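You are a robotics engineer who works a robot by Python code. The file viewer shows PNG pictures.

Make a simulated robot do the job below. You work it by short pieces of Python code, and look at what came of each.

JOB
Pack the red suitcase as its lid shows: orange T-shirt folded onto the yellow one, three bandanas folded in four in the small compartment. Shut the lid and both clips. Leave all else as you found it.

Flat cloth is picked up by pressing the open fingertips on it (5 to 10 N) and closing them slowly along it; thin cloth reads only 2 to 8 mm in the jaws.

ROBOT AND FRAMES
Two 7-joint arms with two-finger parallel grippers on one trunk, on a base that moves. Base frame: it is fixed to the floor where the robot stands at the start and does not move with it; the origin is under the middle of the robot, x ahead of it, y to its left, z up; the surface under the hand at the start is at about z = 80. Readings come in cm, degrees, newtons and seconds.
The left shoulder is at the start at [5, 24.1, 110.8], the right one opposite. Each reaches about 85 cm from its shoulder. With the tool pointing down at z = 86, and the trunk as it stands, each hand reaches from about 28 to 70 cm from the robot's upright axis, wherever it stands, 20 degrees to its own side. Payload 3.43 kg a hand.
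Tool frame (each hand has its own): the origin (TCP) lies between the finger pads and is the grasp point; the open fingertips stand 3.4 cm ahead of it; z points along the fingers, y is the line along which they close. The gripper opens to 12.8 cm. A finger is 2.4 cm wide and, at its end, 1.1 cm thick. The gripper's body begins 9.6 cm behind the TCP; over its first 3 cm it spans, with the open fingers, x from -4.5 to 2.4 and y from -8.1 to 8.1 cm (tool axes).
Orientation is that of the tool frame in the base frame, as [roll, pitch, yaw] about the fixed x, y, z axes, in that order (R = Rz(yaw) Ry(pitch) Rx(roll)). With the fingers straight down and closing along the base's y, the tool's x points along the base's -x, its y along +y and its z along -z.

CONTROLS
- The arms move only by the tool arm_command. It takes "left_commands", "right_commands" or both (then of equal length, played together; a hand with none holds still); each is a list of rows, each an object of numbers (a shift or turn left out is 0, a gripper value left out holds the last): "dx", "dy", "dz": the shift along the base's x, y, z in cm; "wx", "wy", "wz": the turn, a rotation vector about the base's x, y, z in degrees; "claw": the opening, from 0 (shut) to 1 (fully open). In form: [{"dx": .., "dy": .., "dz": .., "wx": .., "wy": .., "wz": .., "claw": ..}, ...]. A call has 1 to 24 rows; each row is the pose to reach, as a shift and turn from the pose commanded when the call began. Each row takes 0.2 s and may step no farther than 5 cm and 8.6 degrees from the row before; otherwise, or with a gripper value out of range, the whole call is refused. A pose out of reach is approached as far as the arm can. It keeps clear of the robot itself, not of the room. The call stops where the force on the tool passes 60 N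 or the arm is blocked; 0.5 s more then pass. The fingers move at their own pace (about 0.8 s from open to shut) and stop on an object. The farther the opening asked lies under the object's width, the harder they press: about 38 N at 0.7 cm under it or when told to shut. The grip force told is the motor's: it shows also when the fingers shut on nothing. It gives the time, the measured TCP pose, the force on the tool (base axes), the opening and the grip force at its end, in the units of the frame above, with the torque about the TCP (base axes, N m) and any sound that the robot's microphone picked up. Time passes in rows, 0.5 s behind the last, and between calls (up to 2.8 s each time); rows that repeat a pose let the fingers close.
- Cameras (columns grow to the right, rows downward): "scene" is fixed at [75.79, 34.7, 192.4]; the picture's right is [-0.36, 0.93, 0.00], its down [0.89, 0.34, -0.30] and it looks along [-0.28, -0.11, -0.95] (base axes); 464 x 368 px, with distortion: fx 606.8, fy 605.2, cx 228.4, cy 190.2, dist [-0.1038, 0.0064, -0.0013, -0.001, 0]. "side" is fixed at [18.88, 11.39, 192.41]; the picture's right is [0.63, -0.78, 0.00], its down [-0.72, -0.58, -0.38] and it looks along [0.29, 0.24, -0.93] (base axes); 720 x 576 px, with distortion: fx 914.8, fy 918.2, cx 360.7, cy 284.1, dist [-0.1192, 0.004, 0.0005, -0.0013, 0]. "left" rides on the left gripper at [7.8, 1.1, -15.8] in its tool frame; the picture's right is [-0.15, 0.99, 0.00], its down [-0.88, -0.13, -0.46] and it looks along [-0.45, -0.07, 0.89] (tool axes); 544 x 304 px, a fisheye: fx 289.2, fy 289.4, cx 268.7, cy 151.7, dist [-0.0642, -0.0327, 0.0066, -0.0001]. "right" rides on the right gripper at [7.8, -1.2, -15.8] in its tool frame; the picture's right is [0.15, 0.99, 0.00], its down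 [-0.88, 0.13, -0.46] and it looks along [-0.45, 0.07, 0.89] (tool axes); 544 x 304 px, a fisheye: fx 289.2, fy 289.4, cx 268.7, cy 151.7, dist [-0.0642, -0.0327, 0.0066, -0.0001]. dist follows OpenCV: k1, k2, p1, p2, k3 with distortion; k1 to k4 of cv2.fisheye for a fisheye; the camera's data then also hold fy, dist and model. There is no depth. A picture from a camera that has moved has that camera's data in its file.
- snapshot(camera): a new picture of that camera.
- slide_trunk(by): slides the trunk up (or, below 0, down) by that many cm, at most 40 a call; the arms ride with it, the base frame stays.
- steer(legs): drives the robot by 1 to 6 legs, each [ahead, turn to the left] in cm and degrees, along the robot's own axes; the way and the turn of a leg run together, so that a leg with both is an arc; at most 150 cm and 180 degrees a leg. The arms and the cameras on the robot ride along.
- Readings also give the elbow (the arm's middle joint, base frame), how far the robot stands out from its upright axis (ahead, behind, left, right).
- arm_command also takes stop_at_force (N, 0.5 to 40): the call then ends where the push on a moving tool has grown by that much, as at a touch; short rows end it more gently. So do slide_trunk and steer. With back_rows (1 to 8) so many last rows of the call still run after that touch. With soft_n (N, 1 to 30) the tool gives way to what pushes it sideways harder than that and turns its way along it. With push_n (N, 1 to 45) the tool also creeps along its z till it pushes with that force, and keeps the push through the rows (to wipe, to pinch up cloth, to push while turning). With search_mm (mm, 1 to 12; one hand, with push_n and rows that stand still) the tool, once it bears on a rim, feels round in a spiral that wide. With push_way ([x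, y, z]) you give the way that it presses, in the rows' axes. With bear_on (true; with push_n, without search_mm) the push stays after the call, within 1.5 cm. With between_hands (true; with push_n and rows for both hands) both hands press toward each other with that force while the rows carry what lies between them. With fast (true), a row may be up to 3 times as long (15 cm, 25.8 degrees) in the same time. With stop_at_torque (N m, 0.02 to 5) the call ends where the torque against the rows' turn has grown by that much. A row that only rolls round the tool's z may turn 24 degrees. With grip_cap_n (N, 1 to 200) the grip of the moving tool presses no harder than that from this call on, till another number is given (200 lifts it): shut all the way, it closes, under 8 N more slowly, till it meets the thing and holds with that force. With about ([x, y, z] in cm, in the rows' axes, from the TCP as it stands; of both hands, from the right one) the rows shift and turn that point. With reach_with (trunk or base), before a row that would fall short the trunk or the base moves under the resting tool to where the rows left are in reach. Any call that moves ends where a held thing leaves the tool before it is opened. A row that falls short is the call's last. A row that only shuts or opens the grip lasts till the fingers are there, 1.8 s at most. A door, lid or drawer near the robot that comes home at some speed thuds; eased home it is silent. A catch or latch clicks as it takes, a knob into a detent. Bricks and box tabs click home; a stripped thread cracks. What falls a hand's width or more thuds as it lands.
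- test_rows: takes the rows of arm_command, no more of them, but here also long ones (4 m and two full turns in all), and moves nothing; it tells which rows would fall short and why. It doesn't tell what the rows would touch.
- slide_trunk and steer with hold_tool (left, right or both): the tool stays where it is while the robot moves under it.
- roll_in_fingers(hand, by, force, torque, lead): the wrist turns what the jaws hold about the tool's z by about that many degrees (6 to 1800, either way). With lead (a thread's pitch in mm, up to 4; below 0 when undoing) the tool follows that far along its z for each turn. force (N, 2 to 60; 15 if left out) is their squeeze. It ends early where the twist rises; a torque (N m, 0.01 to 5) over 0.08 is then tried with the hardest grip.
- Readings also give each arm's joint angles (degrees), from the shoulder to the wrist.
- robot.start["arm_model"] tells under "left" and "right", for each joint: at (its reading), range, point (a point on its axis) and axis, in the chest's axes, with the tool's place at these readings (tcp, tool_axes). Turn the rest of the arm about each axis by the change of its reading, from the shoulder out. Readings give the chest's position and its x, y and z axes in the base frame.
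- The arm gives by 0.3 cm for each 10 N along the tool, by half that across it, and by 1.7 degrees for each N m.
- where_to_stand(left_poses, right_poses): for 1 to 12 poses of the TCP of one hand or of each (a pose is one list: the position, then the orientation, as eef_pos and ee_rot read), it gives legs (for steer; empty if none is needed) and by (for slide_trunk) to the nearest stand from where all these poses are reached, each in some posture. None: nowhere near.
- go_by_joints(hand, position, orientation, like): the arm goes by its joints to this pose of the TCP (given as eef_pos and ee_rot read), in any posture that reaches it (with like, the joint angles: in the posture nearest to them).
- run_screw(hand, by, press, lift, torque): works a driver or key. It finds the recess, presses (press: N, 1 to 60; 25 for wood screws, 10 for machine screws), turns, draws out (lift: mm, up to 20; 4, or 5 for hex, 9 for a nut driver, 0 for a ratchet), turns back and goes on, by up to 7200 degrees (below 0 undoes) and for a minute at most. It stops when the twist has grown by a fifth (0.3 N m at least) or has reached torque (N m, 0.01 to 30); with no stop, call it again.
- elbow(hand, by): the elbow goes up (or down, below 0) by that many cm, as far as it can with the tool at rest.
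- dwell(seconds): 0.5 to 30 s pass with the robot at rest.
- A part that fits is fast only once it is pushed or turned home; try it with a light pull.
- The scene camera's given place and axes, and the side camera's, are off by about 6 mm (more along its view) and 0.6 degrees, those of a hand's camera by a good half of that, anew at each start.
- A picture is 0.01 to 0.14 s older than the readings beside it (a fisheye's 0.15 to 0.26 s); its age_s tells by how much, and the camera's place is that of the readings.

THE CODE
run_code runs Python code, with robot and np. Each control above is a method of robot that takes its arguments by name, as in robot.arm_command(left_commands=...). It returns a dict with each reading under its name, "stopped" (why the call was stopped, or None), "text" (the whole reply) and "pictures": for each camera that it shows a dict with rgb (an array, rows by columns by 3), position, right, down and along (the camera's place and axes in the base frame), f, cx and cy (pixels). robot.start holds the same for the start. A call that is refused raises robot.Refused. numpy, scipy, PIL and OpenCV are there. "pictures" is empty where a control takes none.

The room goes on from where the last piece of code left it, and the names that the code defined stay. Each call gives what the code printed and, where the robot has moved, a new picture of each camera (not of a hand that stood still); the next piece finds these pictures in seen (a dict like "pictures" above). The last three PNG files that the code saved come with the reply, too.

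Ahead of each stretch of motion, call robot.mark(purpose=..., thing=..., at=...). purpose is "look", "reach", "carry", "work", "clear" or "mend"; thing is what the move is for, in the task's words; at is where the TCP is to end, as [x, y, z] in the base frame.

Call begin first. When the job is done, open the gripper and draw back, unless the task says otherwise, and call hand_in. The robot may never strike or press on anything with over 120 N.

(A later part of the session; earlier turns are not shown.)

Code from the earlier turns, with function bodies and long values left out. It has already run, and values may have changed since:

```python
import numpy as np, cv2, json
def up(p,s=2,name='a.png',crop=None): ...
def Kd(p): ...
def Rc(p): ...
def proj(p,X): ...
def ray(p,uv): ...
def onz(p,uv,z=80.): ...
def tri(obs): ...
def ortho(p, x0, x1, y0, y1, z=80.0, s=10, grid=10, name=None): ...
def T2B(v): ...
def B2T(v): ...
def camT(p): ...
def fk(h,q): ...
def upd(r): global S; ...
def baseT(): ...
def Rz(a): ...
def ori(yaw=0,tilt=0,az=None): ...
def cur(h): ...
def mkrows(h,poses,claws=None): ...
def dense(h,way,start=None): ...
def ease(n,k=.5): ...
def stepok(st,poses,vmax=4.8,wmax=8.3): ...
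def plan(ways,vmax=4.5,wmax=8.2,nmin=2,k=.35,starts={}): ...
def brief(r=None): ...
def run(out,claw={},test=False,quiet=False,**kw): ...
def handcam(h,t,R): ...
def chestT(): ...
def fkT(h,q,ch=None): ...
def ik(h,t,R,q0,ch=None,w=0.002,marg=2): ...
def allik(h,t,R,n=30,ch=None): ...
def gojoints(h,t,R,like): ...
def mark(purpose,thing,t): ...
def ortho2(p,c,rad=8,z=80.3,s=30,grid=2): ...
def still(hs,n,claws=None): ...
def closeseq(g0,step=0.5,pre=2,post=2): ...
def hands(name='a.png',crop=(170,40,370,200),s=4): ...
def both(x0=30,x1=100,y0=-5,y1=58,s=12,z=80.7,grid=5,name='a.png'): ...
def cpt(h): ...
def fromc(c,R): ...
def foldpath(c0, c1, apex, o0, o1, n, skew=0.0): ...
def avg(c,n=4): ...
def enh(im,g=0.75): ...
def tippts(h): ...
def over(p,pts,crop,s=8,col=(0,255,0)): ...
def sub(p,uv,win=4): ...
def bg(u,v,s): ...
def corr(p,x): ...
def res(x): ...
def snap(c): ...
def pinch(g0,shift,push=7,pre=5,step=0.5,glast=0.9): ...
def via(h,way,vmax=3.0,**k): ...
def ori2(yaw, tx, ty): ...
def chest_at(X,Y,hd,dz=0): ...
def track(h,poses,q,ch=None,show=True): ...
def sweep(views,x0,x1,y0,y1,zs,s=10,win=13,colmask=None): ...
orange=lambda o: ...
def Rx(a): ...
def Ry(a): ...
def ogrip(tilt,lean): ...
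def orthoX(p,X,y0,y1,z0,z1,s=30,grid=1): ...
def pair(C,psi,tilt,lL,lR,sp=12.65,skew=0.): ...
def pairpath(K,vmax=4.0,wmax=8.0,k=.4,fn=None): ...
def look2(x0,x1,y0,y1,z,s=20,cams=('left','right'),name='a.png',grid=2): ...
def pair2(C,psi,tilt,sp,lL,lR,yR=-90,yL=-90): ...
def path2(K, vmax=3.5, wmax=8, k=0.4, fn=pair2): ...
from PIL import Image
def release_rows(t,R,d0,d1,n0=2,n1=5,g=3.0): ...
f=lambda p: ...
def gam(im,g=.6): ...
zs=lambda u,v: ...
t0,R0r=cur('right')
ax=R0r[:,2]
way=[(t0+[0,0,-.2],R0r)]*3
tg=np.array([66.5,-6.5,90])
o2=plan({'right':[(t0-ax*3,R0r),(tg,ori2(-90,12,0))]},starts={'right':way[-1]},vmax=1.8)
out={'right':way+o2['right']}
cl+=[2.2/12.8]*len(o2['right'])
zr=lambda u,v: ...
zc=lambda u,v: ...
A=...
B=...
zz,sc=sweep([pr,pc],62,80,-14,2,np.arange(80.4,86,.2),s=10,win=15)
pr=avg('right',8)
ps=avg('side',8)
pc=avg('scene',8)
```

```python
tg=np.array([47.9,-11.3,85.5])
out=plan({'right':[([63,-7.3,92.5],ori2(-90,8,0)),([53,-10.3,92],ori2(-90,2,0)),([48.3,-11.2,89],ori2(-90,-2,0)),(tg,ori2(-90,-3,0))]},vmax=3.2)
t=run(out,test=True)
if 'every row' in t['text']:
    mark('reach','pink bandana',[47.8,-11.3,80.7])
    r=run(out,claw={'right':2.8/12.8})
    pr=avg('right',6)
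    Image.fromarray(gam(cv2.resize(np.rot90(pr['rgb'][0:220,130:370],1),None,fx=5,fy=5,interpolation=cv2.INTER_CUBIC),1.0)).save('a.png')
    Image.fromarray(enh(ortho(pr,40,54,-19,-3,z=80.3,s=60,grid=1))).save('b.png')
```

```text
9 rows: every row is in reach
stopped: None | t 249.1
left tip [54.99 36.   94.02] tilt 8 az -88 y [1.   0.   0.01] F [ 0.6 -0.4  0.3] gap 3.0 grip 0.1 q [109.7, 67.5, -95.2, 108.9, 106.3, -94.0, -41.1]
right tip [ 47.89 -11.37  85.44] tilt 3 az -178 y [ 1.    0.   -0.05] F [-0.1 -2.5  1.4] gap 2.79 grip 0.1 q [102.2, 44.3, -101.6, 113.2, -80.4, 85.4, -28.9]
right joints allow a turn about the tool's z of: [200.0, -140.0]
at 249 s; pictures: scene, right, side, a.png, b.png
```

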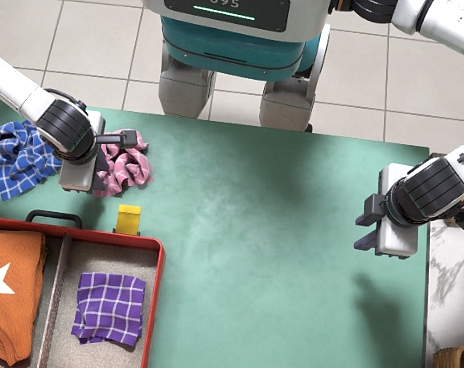

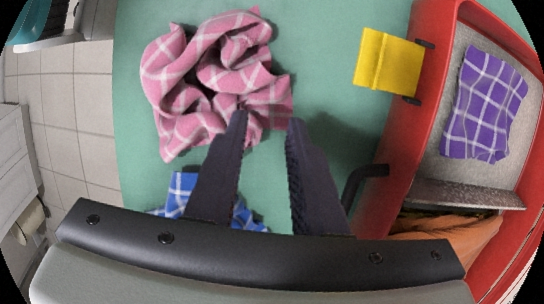

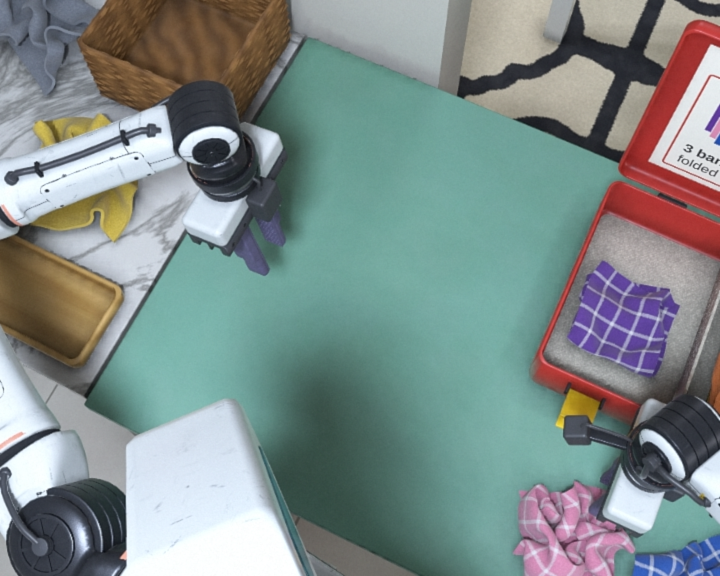

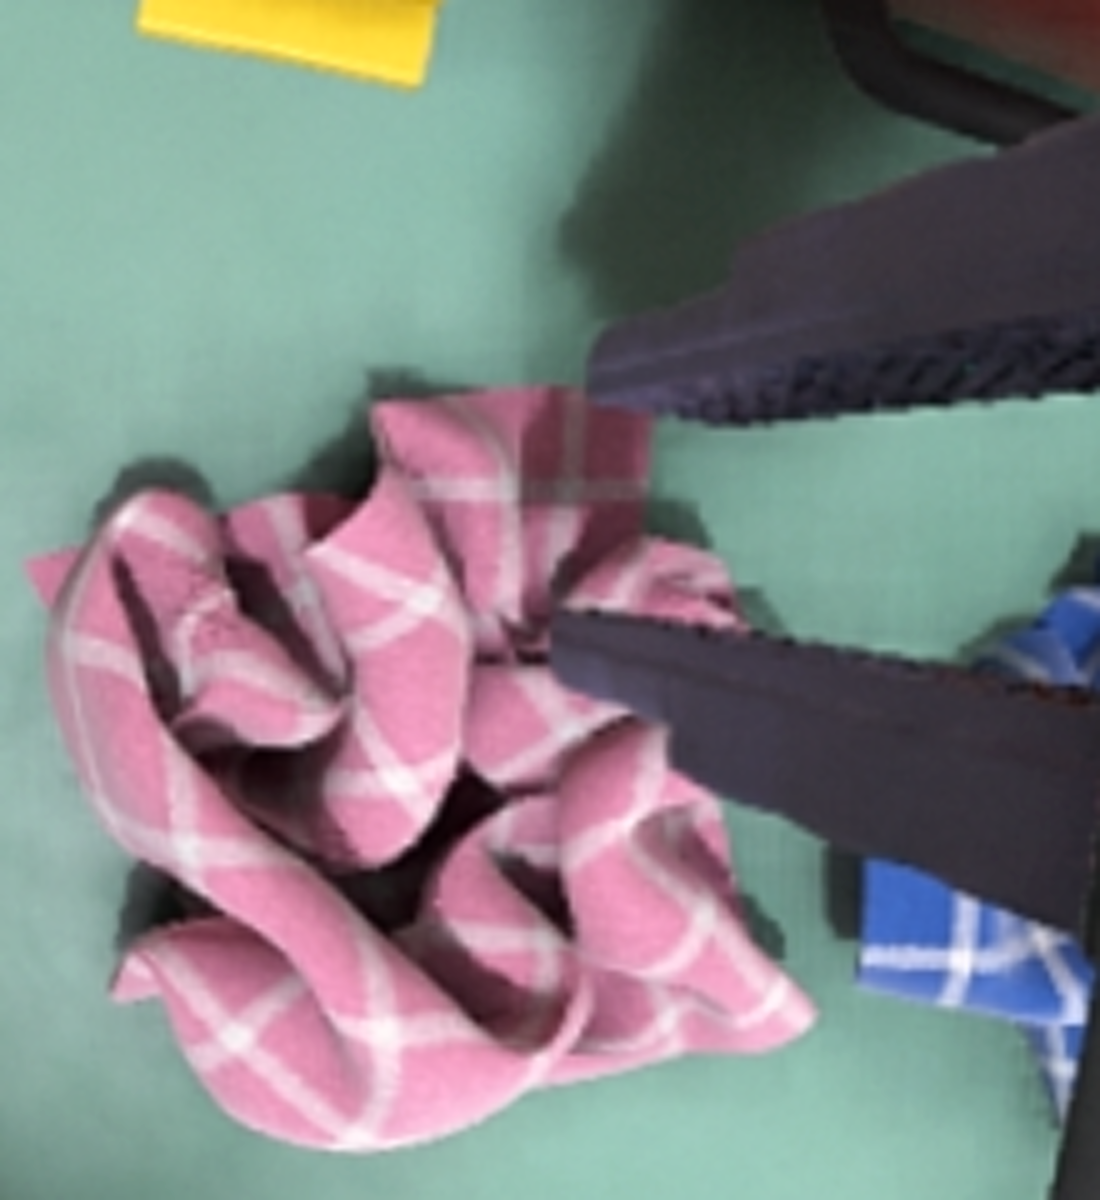

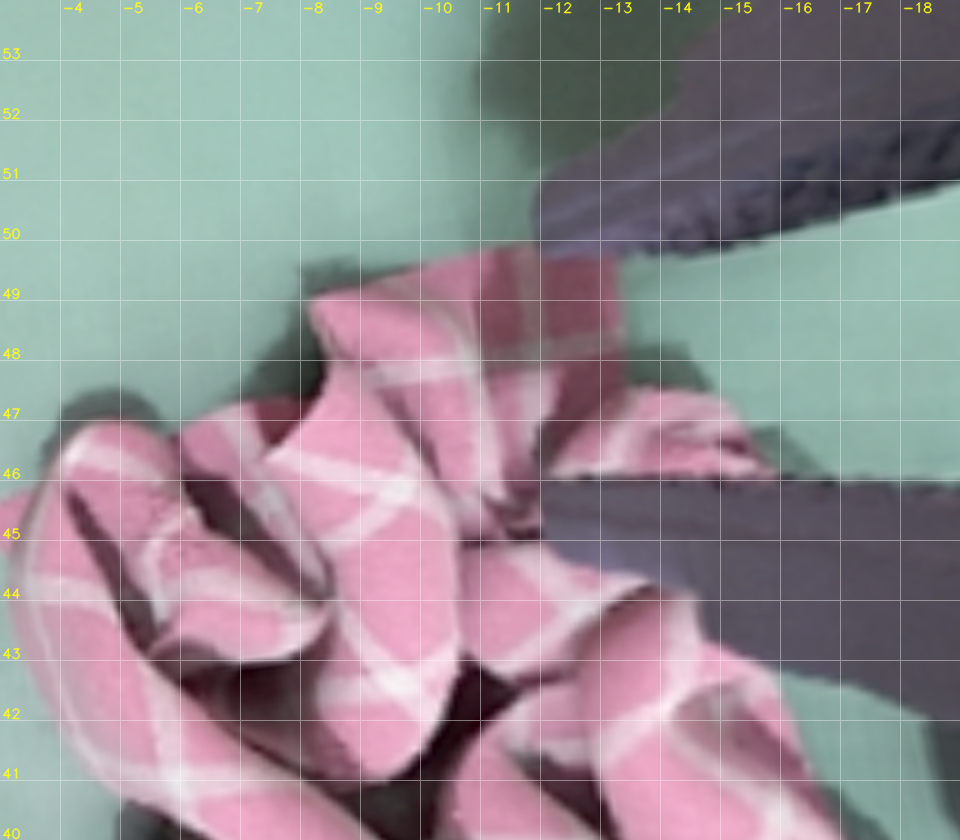

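```python
Rg=ori2(-90,-4,0); b0=np.array([48.8,-12.2,80.2])
way=[(np.array([48.4,-11.8,84.3]),Rg),(np.array([48.8,-12.2,83.0]),Rg),(b0+[0,0,2.0],Rg),(b0+[0,0,1.2],Rg),(b0+[0,0,.55],Rg),(b0+[0,0,.15],Rg),(b0,Rg)]; cl=[0]*7
gs=[1.2,1.7,2.2,2.7,3.1,3.1,3.1]; sh=[.05,.4,.7,.95,1.2,1.4,1.45]
for g,s_ in zip(gs,sh): way.append((b0+[-s_,0,s_*.07],Rg)); cl.append(g/12.8)
mark('reach','pink bandana',way[-1][0])
r=run({'right':way},claw={'right':cl})
pr=avg('right',6)
Image.fromarray(gam(cv2.resize(np.rot90(pr['rgb'][0:220,130:370],1),None,fx=5,fy=5,interpolation=cv2.INTER_CUBIC),1.0)).save('a.png')
Image.fromarray(enh(ortho(pr,40,54,-19,-3,z=80.3,s=60,grid=1))).save('b.png')
```

```text
stopped: None | t 252.3
left tip [54.98 36.   94.02] tilt 8 az -88 y [1. 0. 0.] F [-0.1 -0.3  0.2] gap 3.0 grip 0.0 q [109.8, 67.5, -95.2, 108.8, 106.4, -94.1, -41.1]
right tip [ 47.44 -12.21  80.34] tilt 4 az -177 y [ 1.   -0.01 -0.06] F [ 2.  -0.1 -0.5] gap 3.09 grip 0.0 q [98.0, 45.1, -106.1, 113.7, -85.9, 80.0, -28.8]
right joints allow a turn about the tool's z of: [200.0, -140.0]
at 253 s; pictures: scene, right, side, a.png, b.png
```

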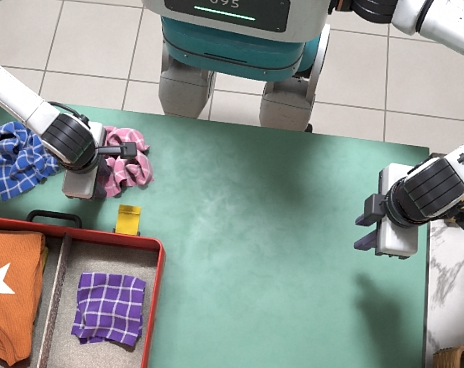

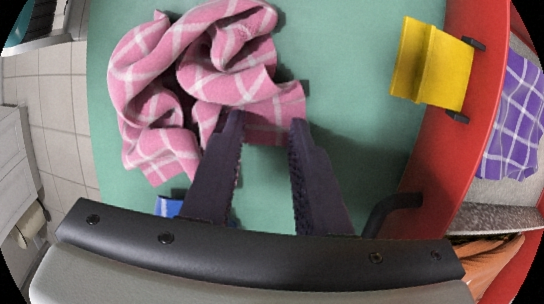

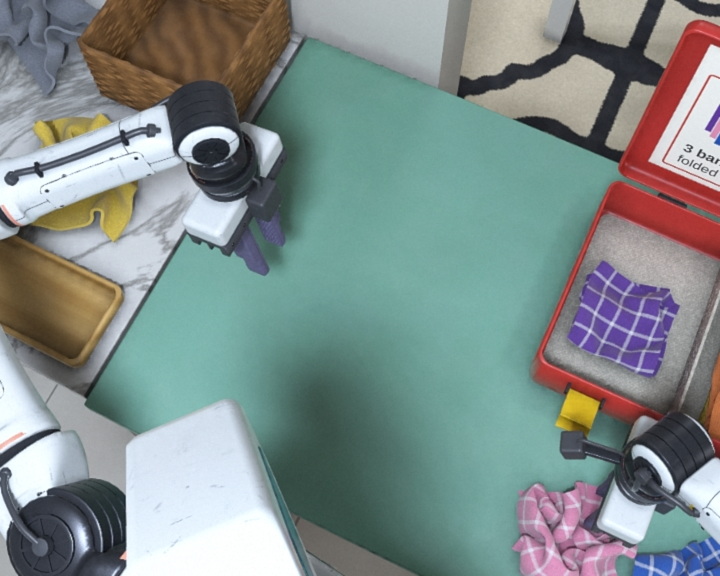

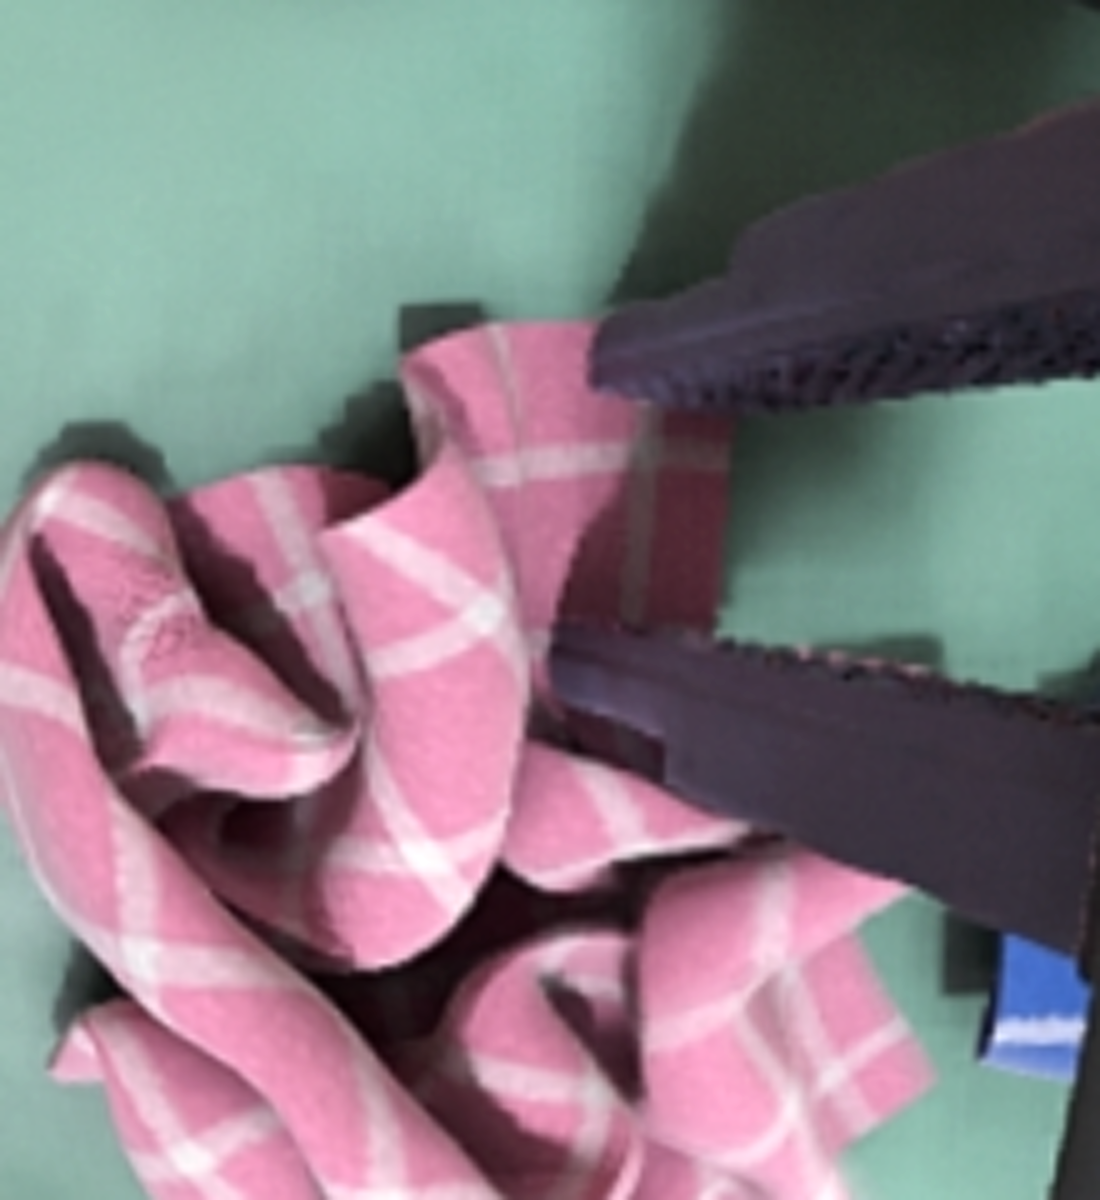

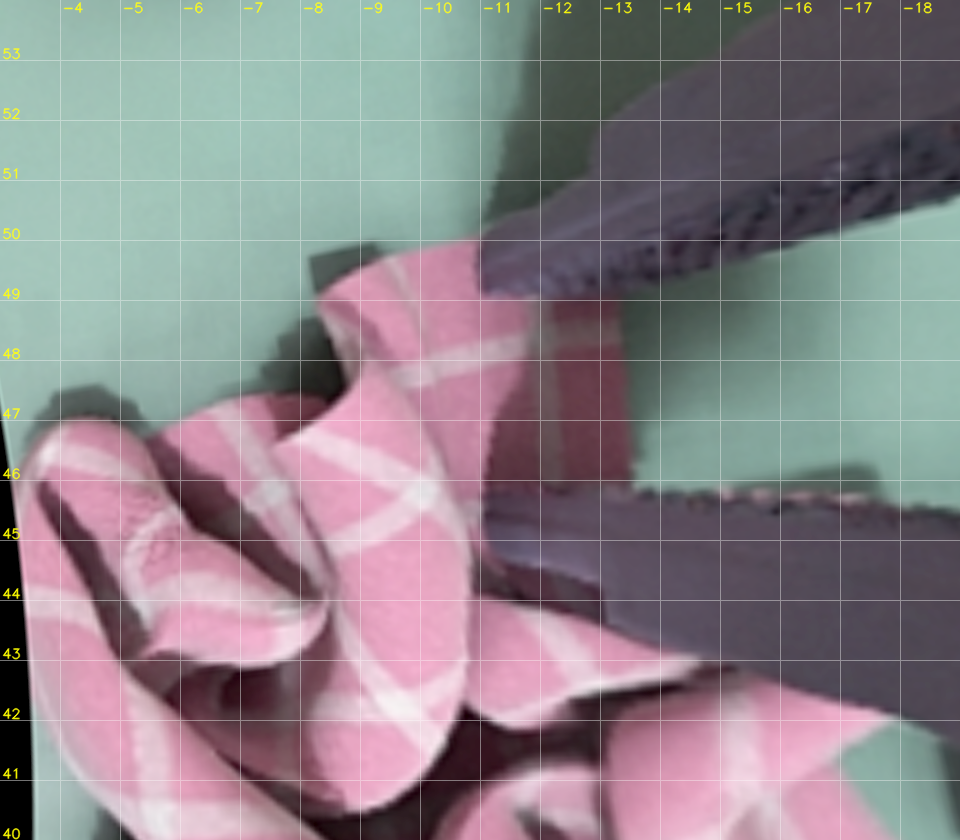

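```python
t0,R0r=cur('right')
mark('work','pink bandana',[46.4,-12.2,80.2])
r=run({'right':[(np.array([47.44,-12.2,80.38]),ori2(-90,-2,0)),(np.array([47.44,-12.2,80.35]),ori2(-90,-.5,0))]},quiet=True)
r=pinch({'right':3.1},{'right':[-1.1,0,0]},push=7,pre=3)
pr=avg('right',4)
Image.fromarray(gam(cv2.resize(np.rot90(pr['rgb'][0:220,130:370],1),None,fx=5,fy=5,interpolation=cv2.INTER_CUBIC),1.0)).save('a.png')
```

```text
stopped: None | t 260.9
left tip [54.97 36.01 94.02] tilt 8 az -88 y [1.   0.   0.01] F [-0.4 -0.1  0.2] gap 3.0 grip 0.0 q [109.8, 67.5, -95.2, 108.8, 106.4, -94.1, -41.1]
right tip [ 46.43 -12.08  80.16] tilt 0 az -180 y [ 1.    0.   -0.01] F [ 2.1 -1.4  7.2] gap 0.21 grip 19.5 q [98.0, 47.6, -106.4, 119.4, -90.1, 78.3, -25.4]
right joints allow a turn about the tool's z of: [190.0, -140.0]
at 261 s; pictures: scene, right, side, a.png
```

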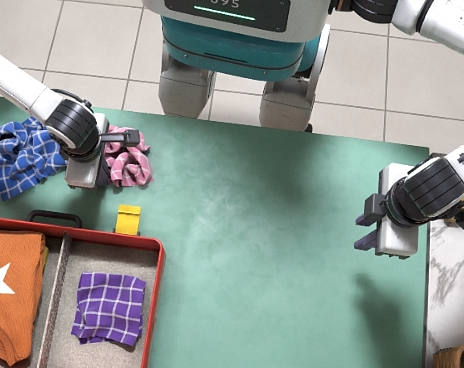

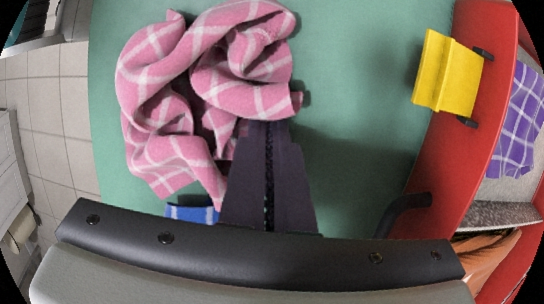

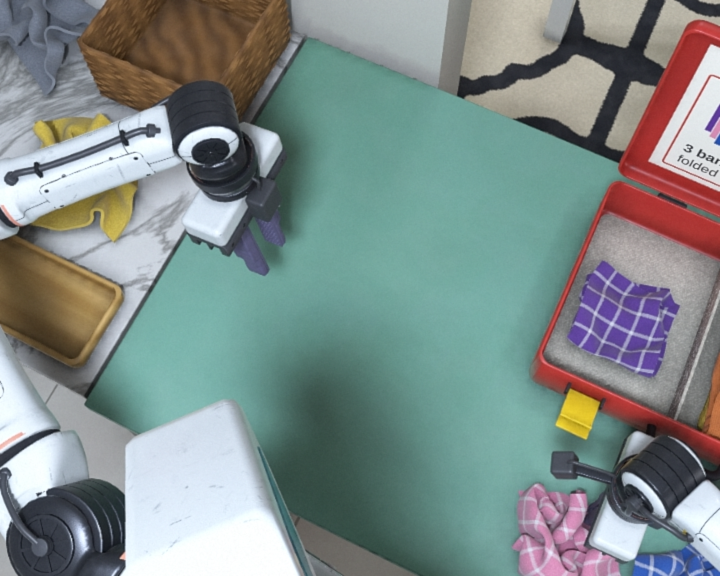

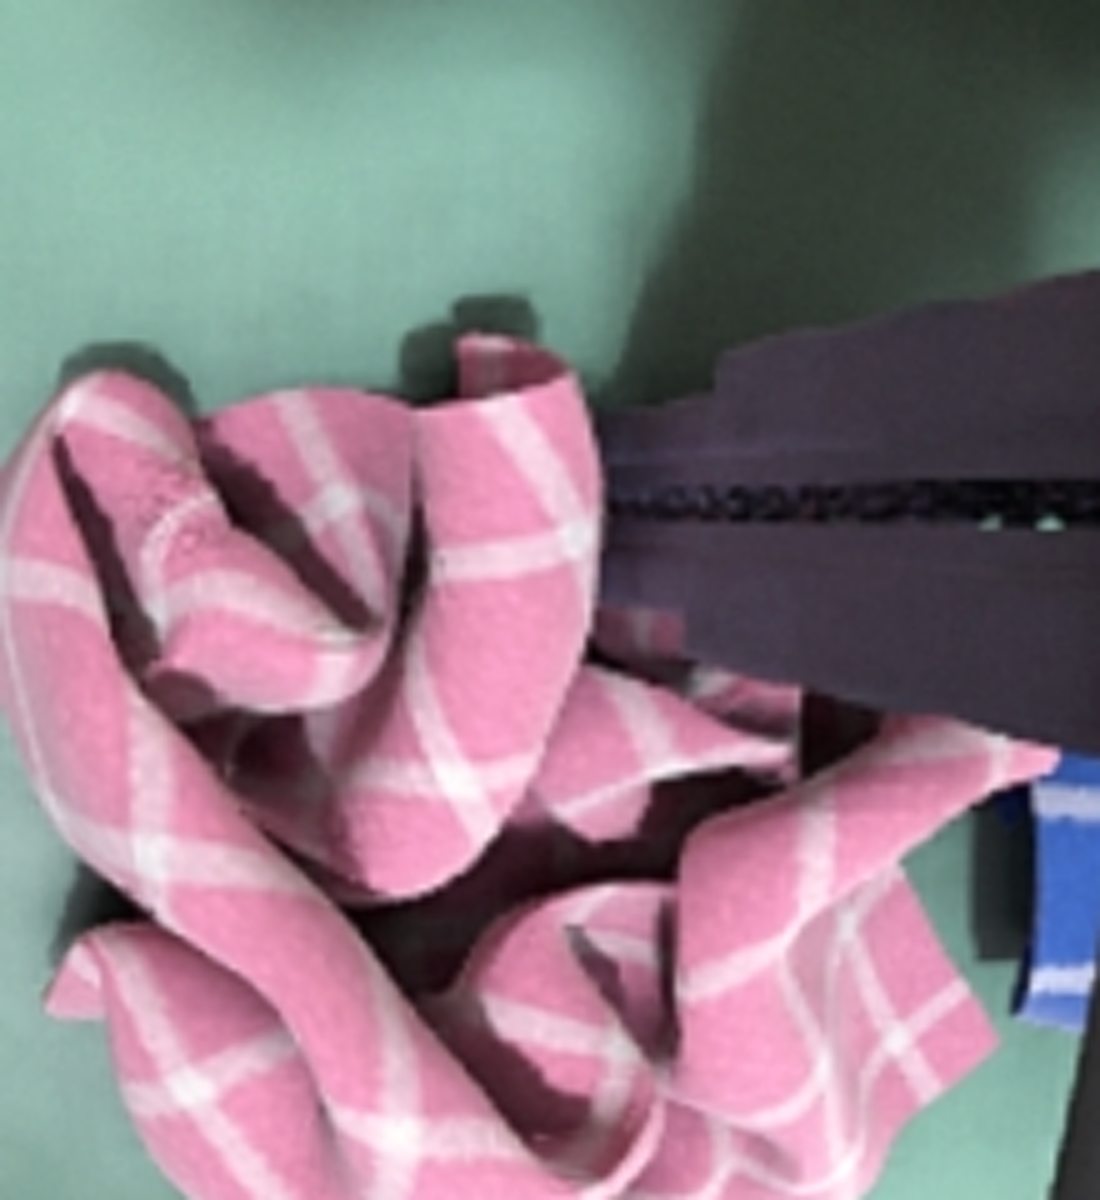

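```python
t0,R0r=cur('right')
tg=np.array([45,19,116.5])
out=plan({'right':[(t0+[-.7,1,9],ori2(-90,0,2)),([44,-6,103],ori2(-90,0,10)),([44,5,114],ori2(-90,2,22)),(tg,ori2(-90,4,35))]},vmax=3.5)
t=run(out,test=True)
if 'every row' in t['text']:
    mark('carry','pink bandana',tg)
    r=run(out)
    pr=avg('right',4); ps=avg('side',4); pc=avg('scene',4); pl=avg('left',3)
    Image.fromarray(gam(cv2.resize(np.rot90(pr['rgb'][0:304,160:380],2),None,fx=3.5,fy=3.5,interpolation=cv2.INTER_CUBIC),1)).save('a.png')
    u=proj(ps,np.array([tg-[0,0,17]]))[0].astype(int); up(ps,4,'b.png',(u[0]-120,u[1]-120,u[0]+120,u[1]+120)); os_=u-120
    u=proj(pc,np.array([tg-[0,0,17]]))[0].astype(int); up(pc,6,'c.png',(u[0]-80,u[1]-80,u[0]+80,u[1]+80)); oc_=u-80
```

```text
19 rows: every row is in reach
stopped: None | t 265.3
left tip [55.   35.99 94.03] tilt 8 az -88 y [1.   0.   0.01] F [ 0.5 -1.4  0.5] gap 3.0 grip 0.1 q [109.8, 67.5, -95.2, 108.9, 106.3, -94.0, -41.1]
right tip [ 44.77  18.96 116.22] tilt 35 az 85 y [ 1.   -0.01  0.05] F [ 0.2 -0.9 -2. ] gap 0.21 grip 19.7 q [124.1, 17.2, -78.1, 93.1, -50.7, 72.6, -11.4]
right joints allow a turn about the tool's z of: [230.0, -170.0]
at 268 s; pictures: scene, right, side, a.png, b.png, c.png
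```

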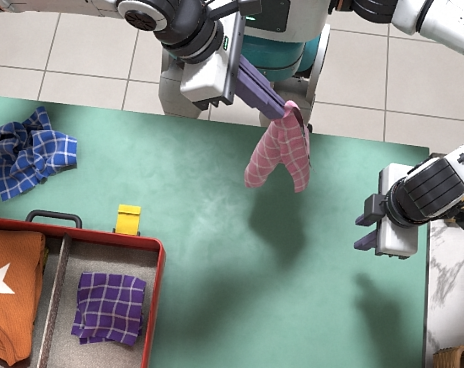

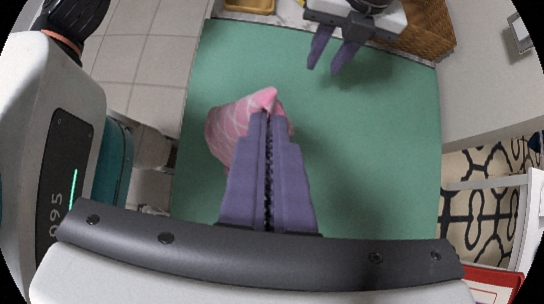

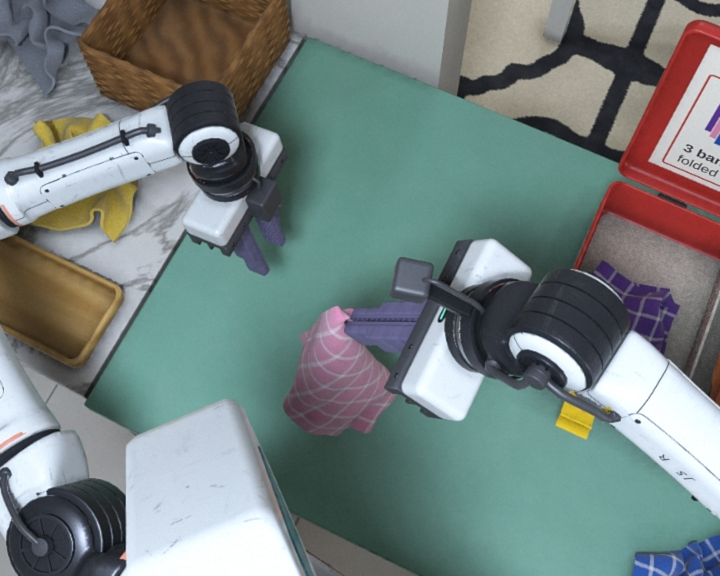

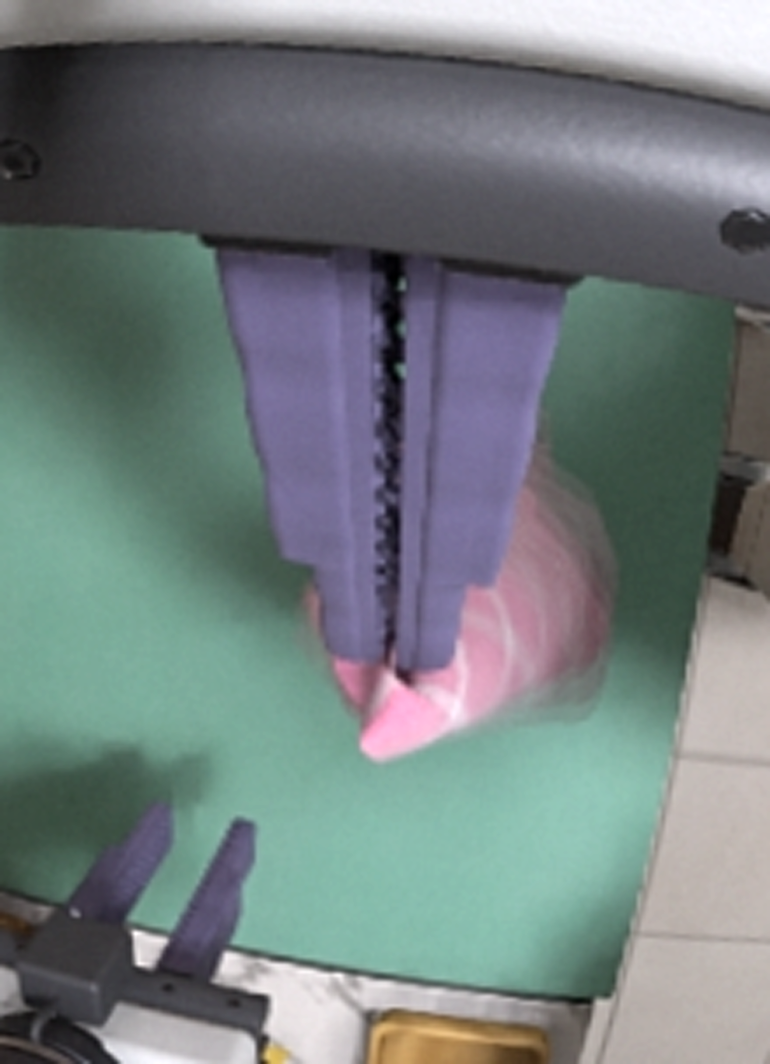

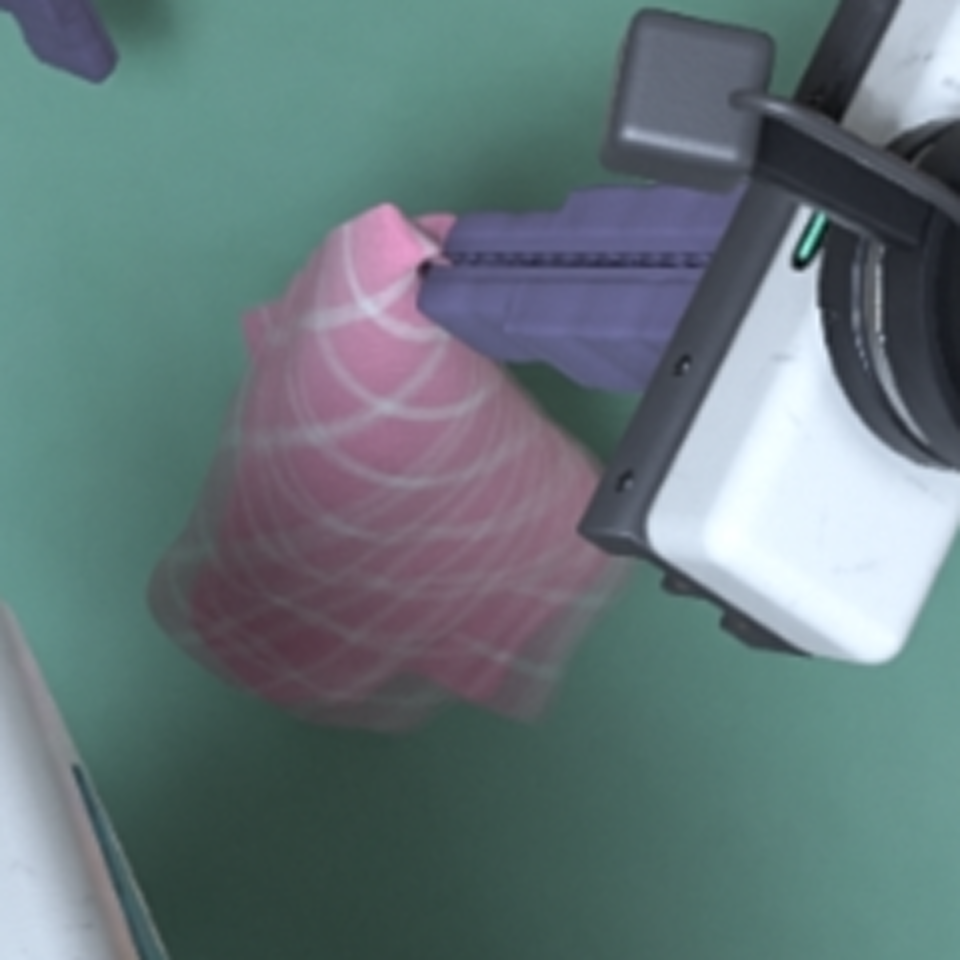

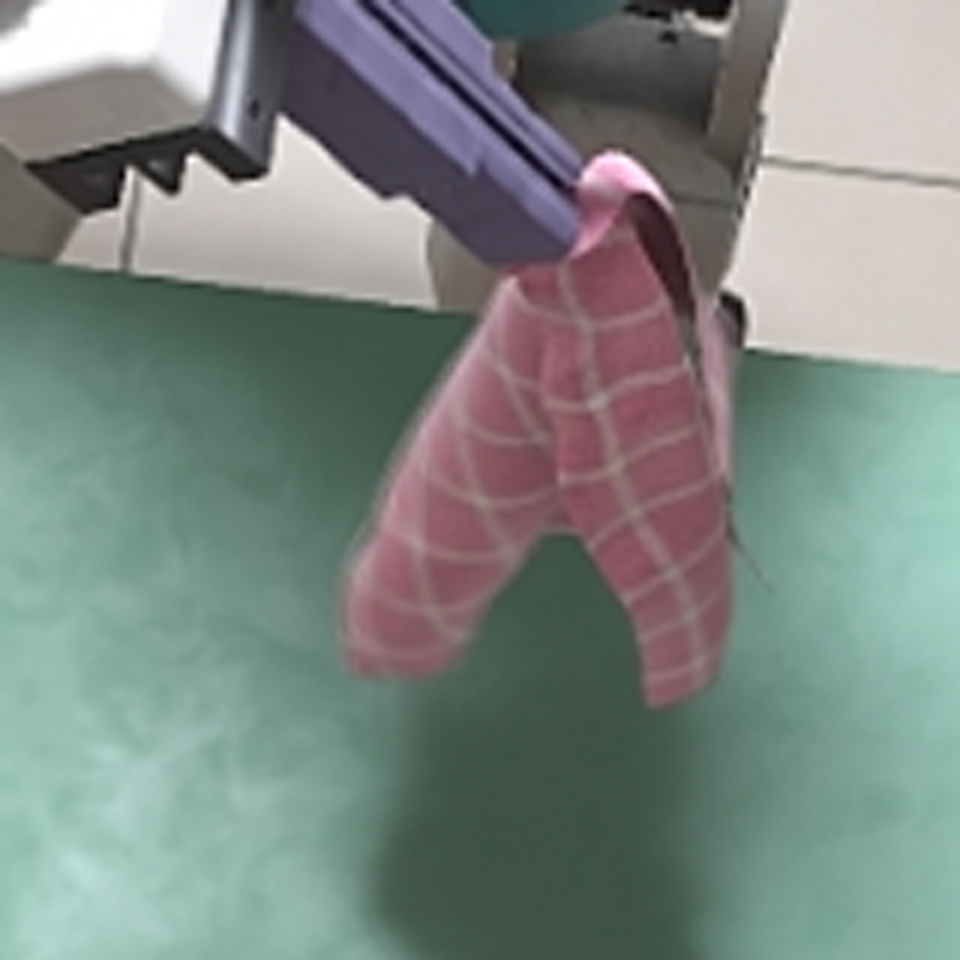

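```python
pr=avg('right',2); ps=avg('side',2); pc=avg('scene',2); pl=avg('left',2)
Image.fromarray(gam(cv2.resize(np.rot90(pr['rgb'][50:220,180:340],2),None,fx=6,fy=6,interpolation=cv2.INTER_CUBIC),1)).save('a.png')
os_=np.array([265,285]); up(ps,6,'b.png',(265,285,415,455))
oc_=np.array([230,85]); up(pc,8,'c.png',(230,85,335,210))
```

```text
at 269 s; pictures: a.png, b.png, c.png
```

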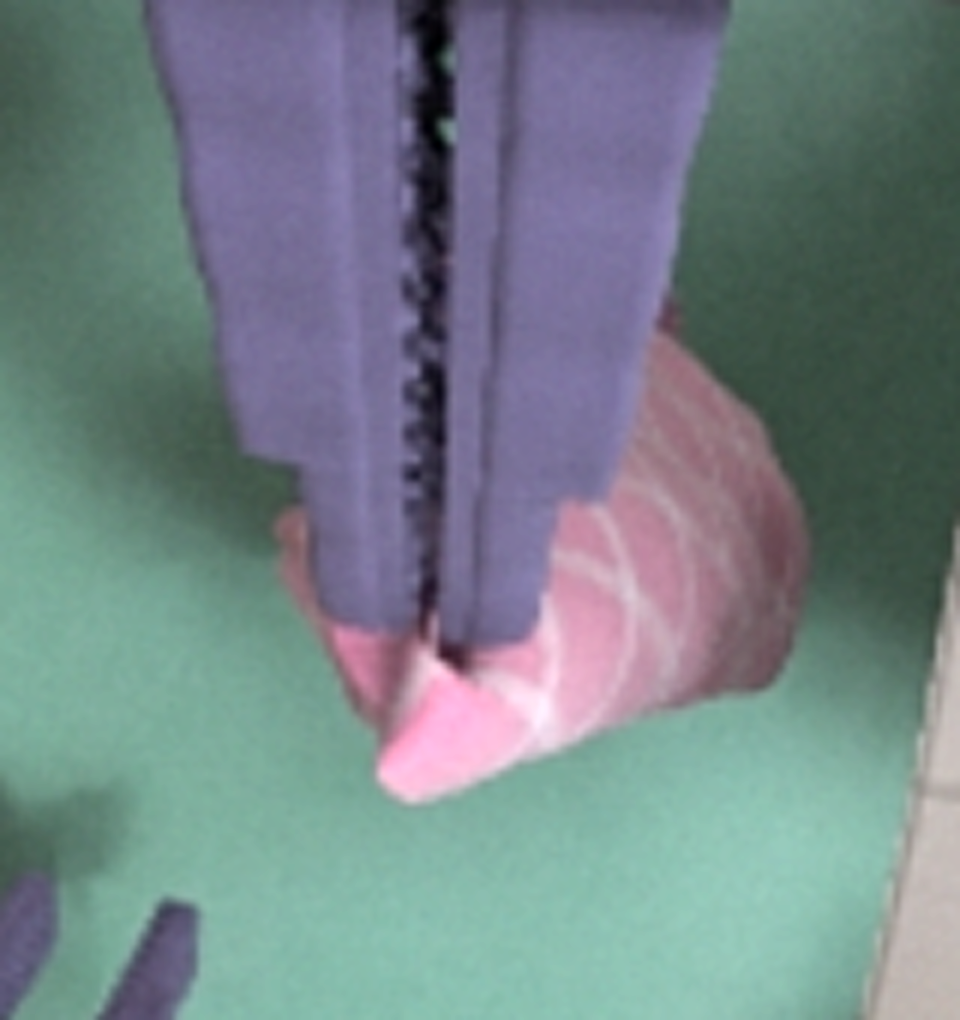

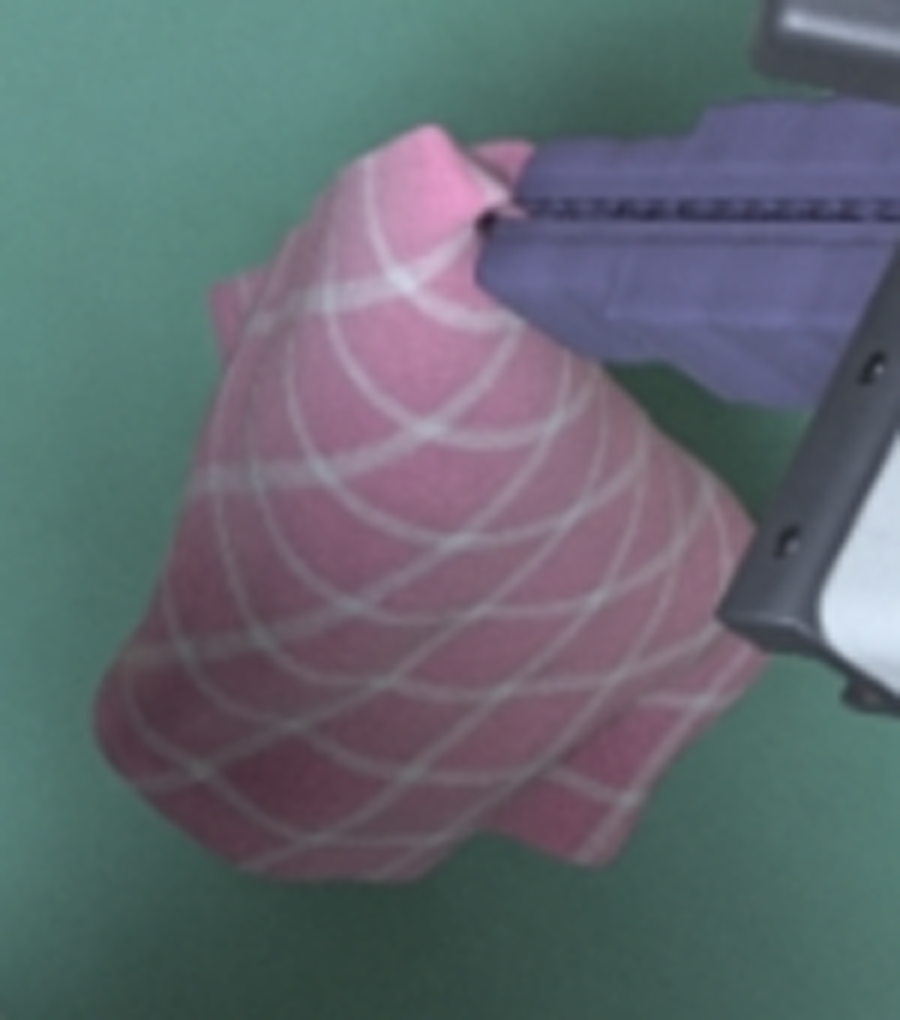

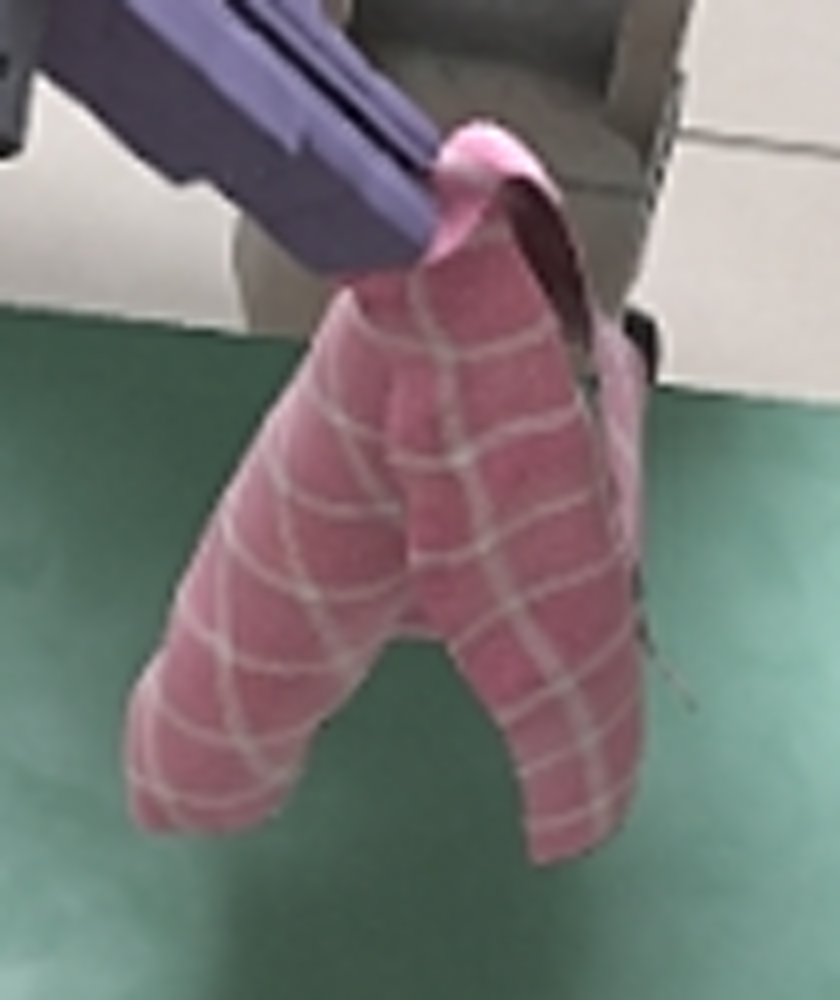

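```python
ps=snap('side'); pc=snap('scene'); pr=snap('right'); pl=snap('left')
ps2=snap('side'); pc2=snap('scene')
print(np.abs(ps['rgb'].astype(int)-ps2['rgb'])[285:455,265:415].mean())
up(avg('side',4),10,'b.png',(275,290,365,400)); up(avg('scene',4),14,'c.png',(275,95,335,200))
Image.fromarray(cv2.resize(np.rot90(avg('left',3)['rgb'],2),None,fx=2.5,fy=2.5,interpolation=cv2.INTER_CUBIC)).save('a.png')
zs=lambda u,v:(265+(u+.5)/6-.5,285+(v+.5)/6-.5); zc=lambda u,v:(230+(u+.5)/8-.5,85+(v+.5)/8-.5)
print('A',tri([(ps,zs(212,288)),(pc,zc(695,710))]))
print('top',tri([(ps,zs(432,125)),(pc,zc(480,122))]))
print('B',[onz(pc,zc(535,865),z).round(1) for z in (92,94,96)])
print('tail',[onz(ps,zs(605,865),z).round(1) for z in (82,84,86)])
```

```text
1.2541307189542483
A (array([46.81076155, 27.19573368, 98.44303045]), [0.04, 0.04])
top (array([ 44.56721384,  20.73225429, 119.38086524]), [0.24, 0.24])
B [array([48.4, 24.8, 92. ]), array([49.1, 24.6, 94. ]), array([49.7, 24.5, 96. ])]
tail [array([43.8, 17.8, 82. ]), array([43.4, 17.6, 84. ]), array([43. , 17.4, 86. ])]
at 269 s; pictures: b.png, c.png, a.png
```

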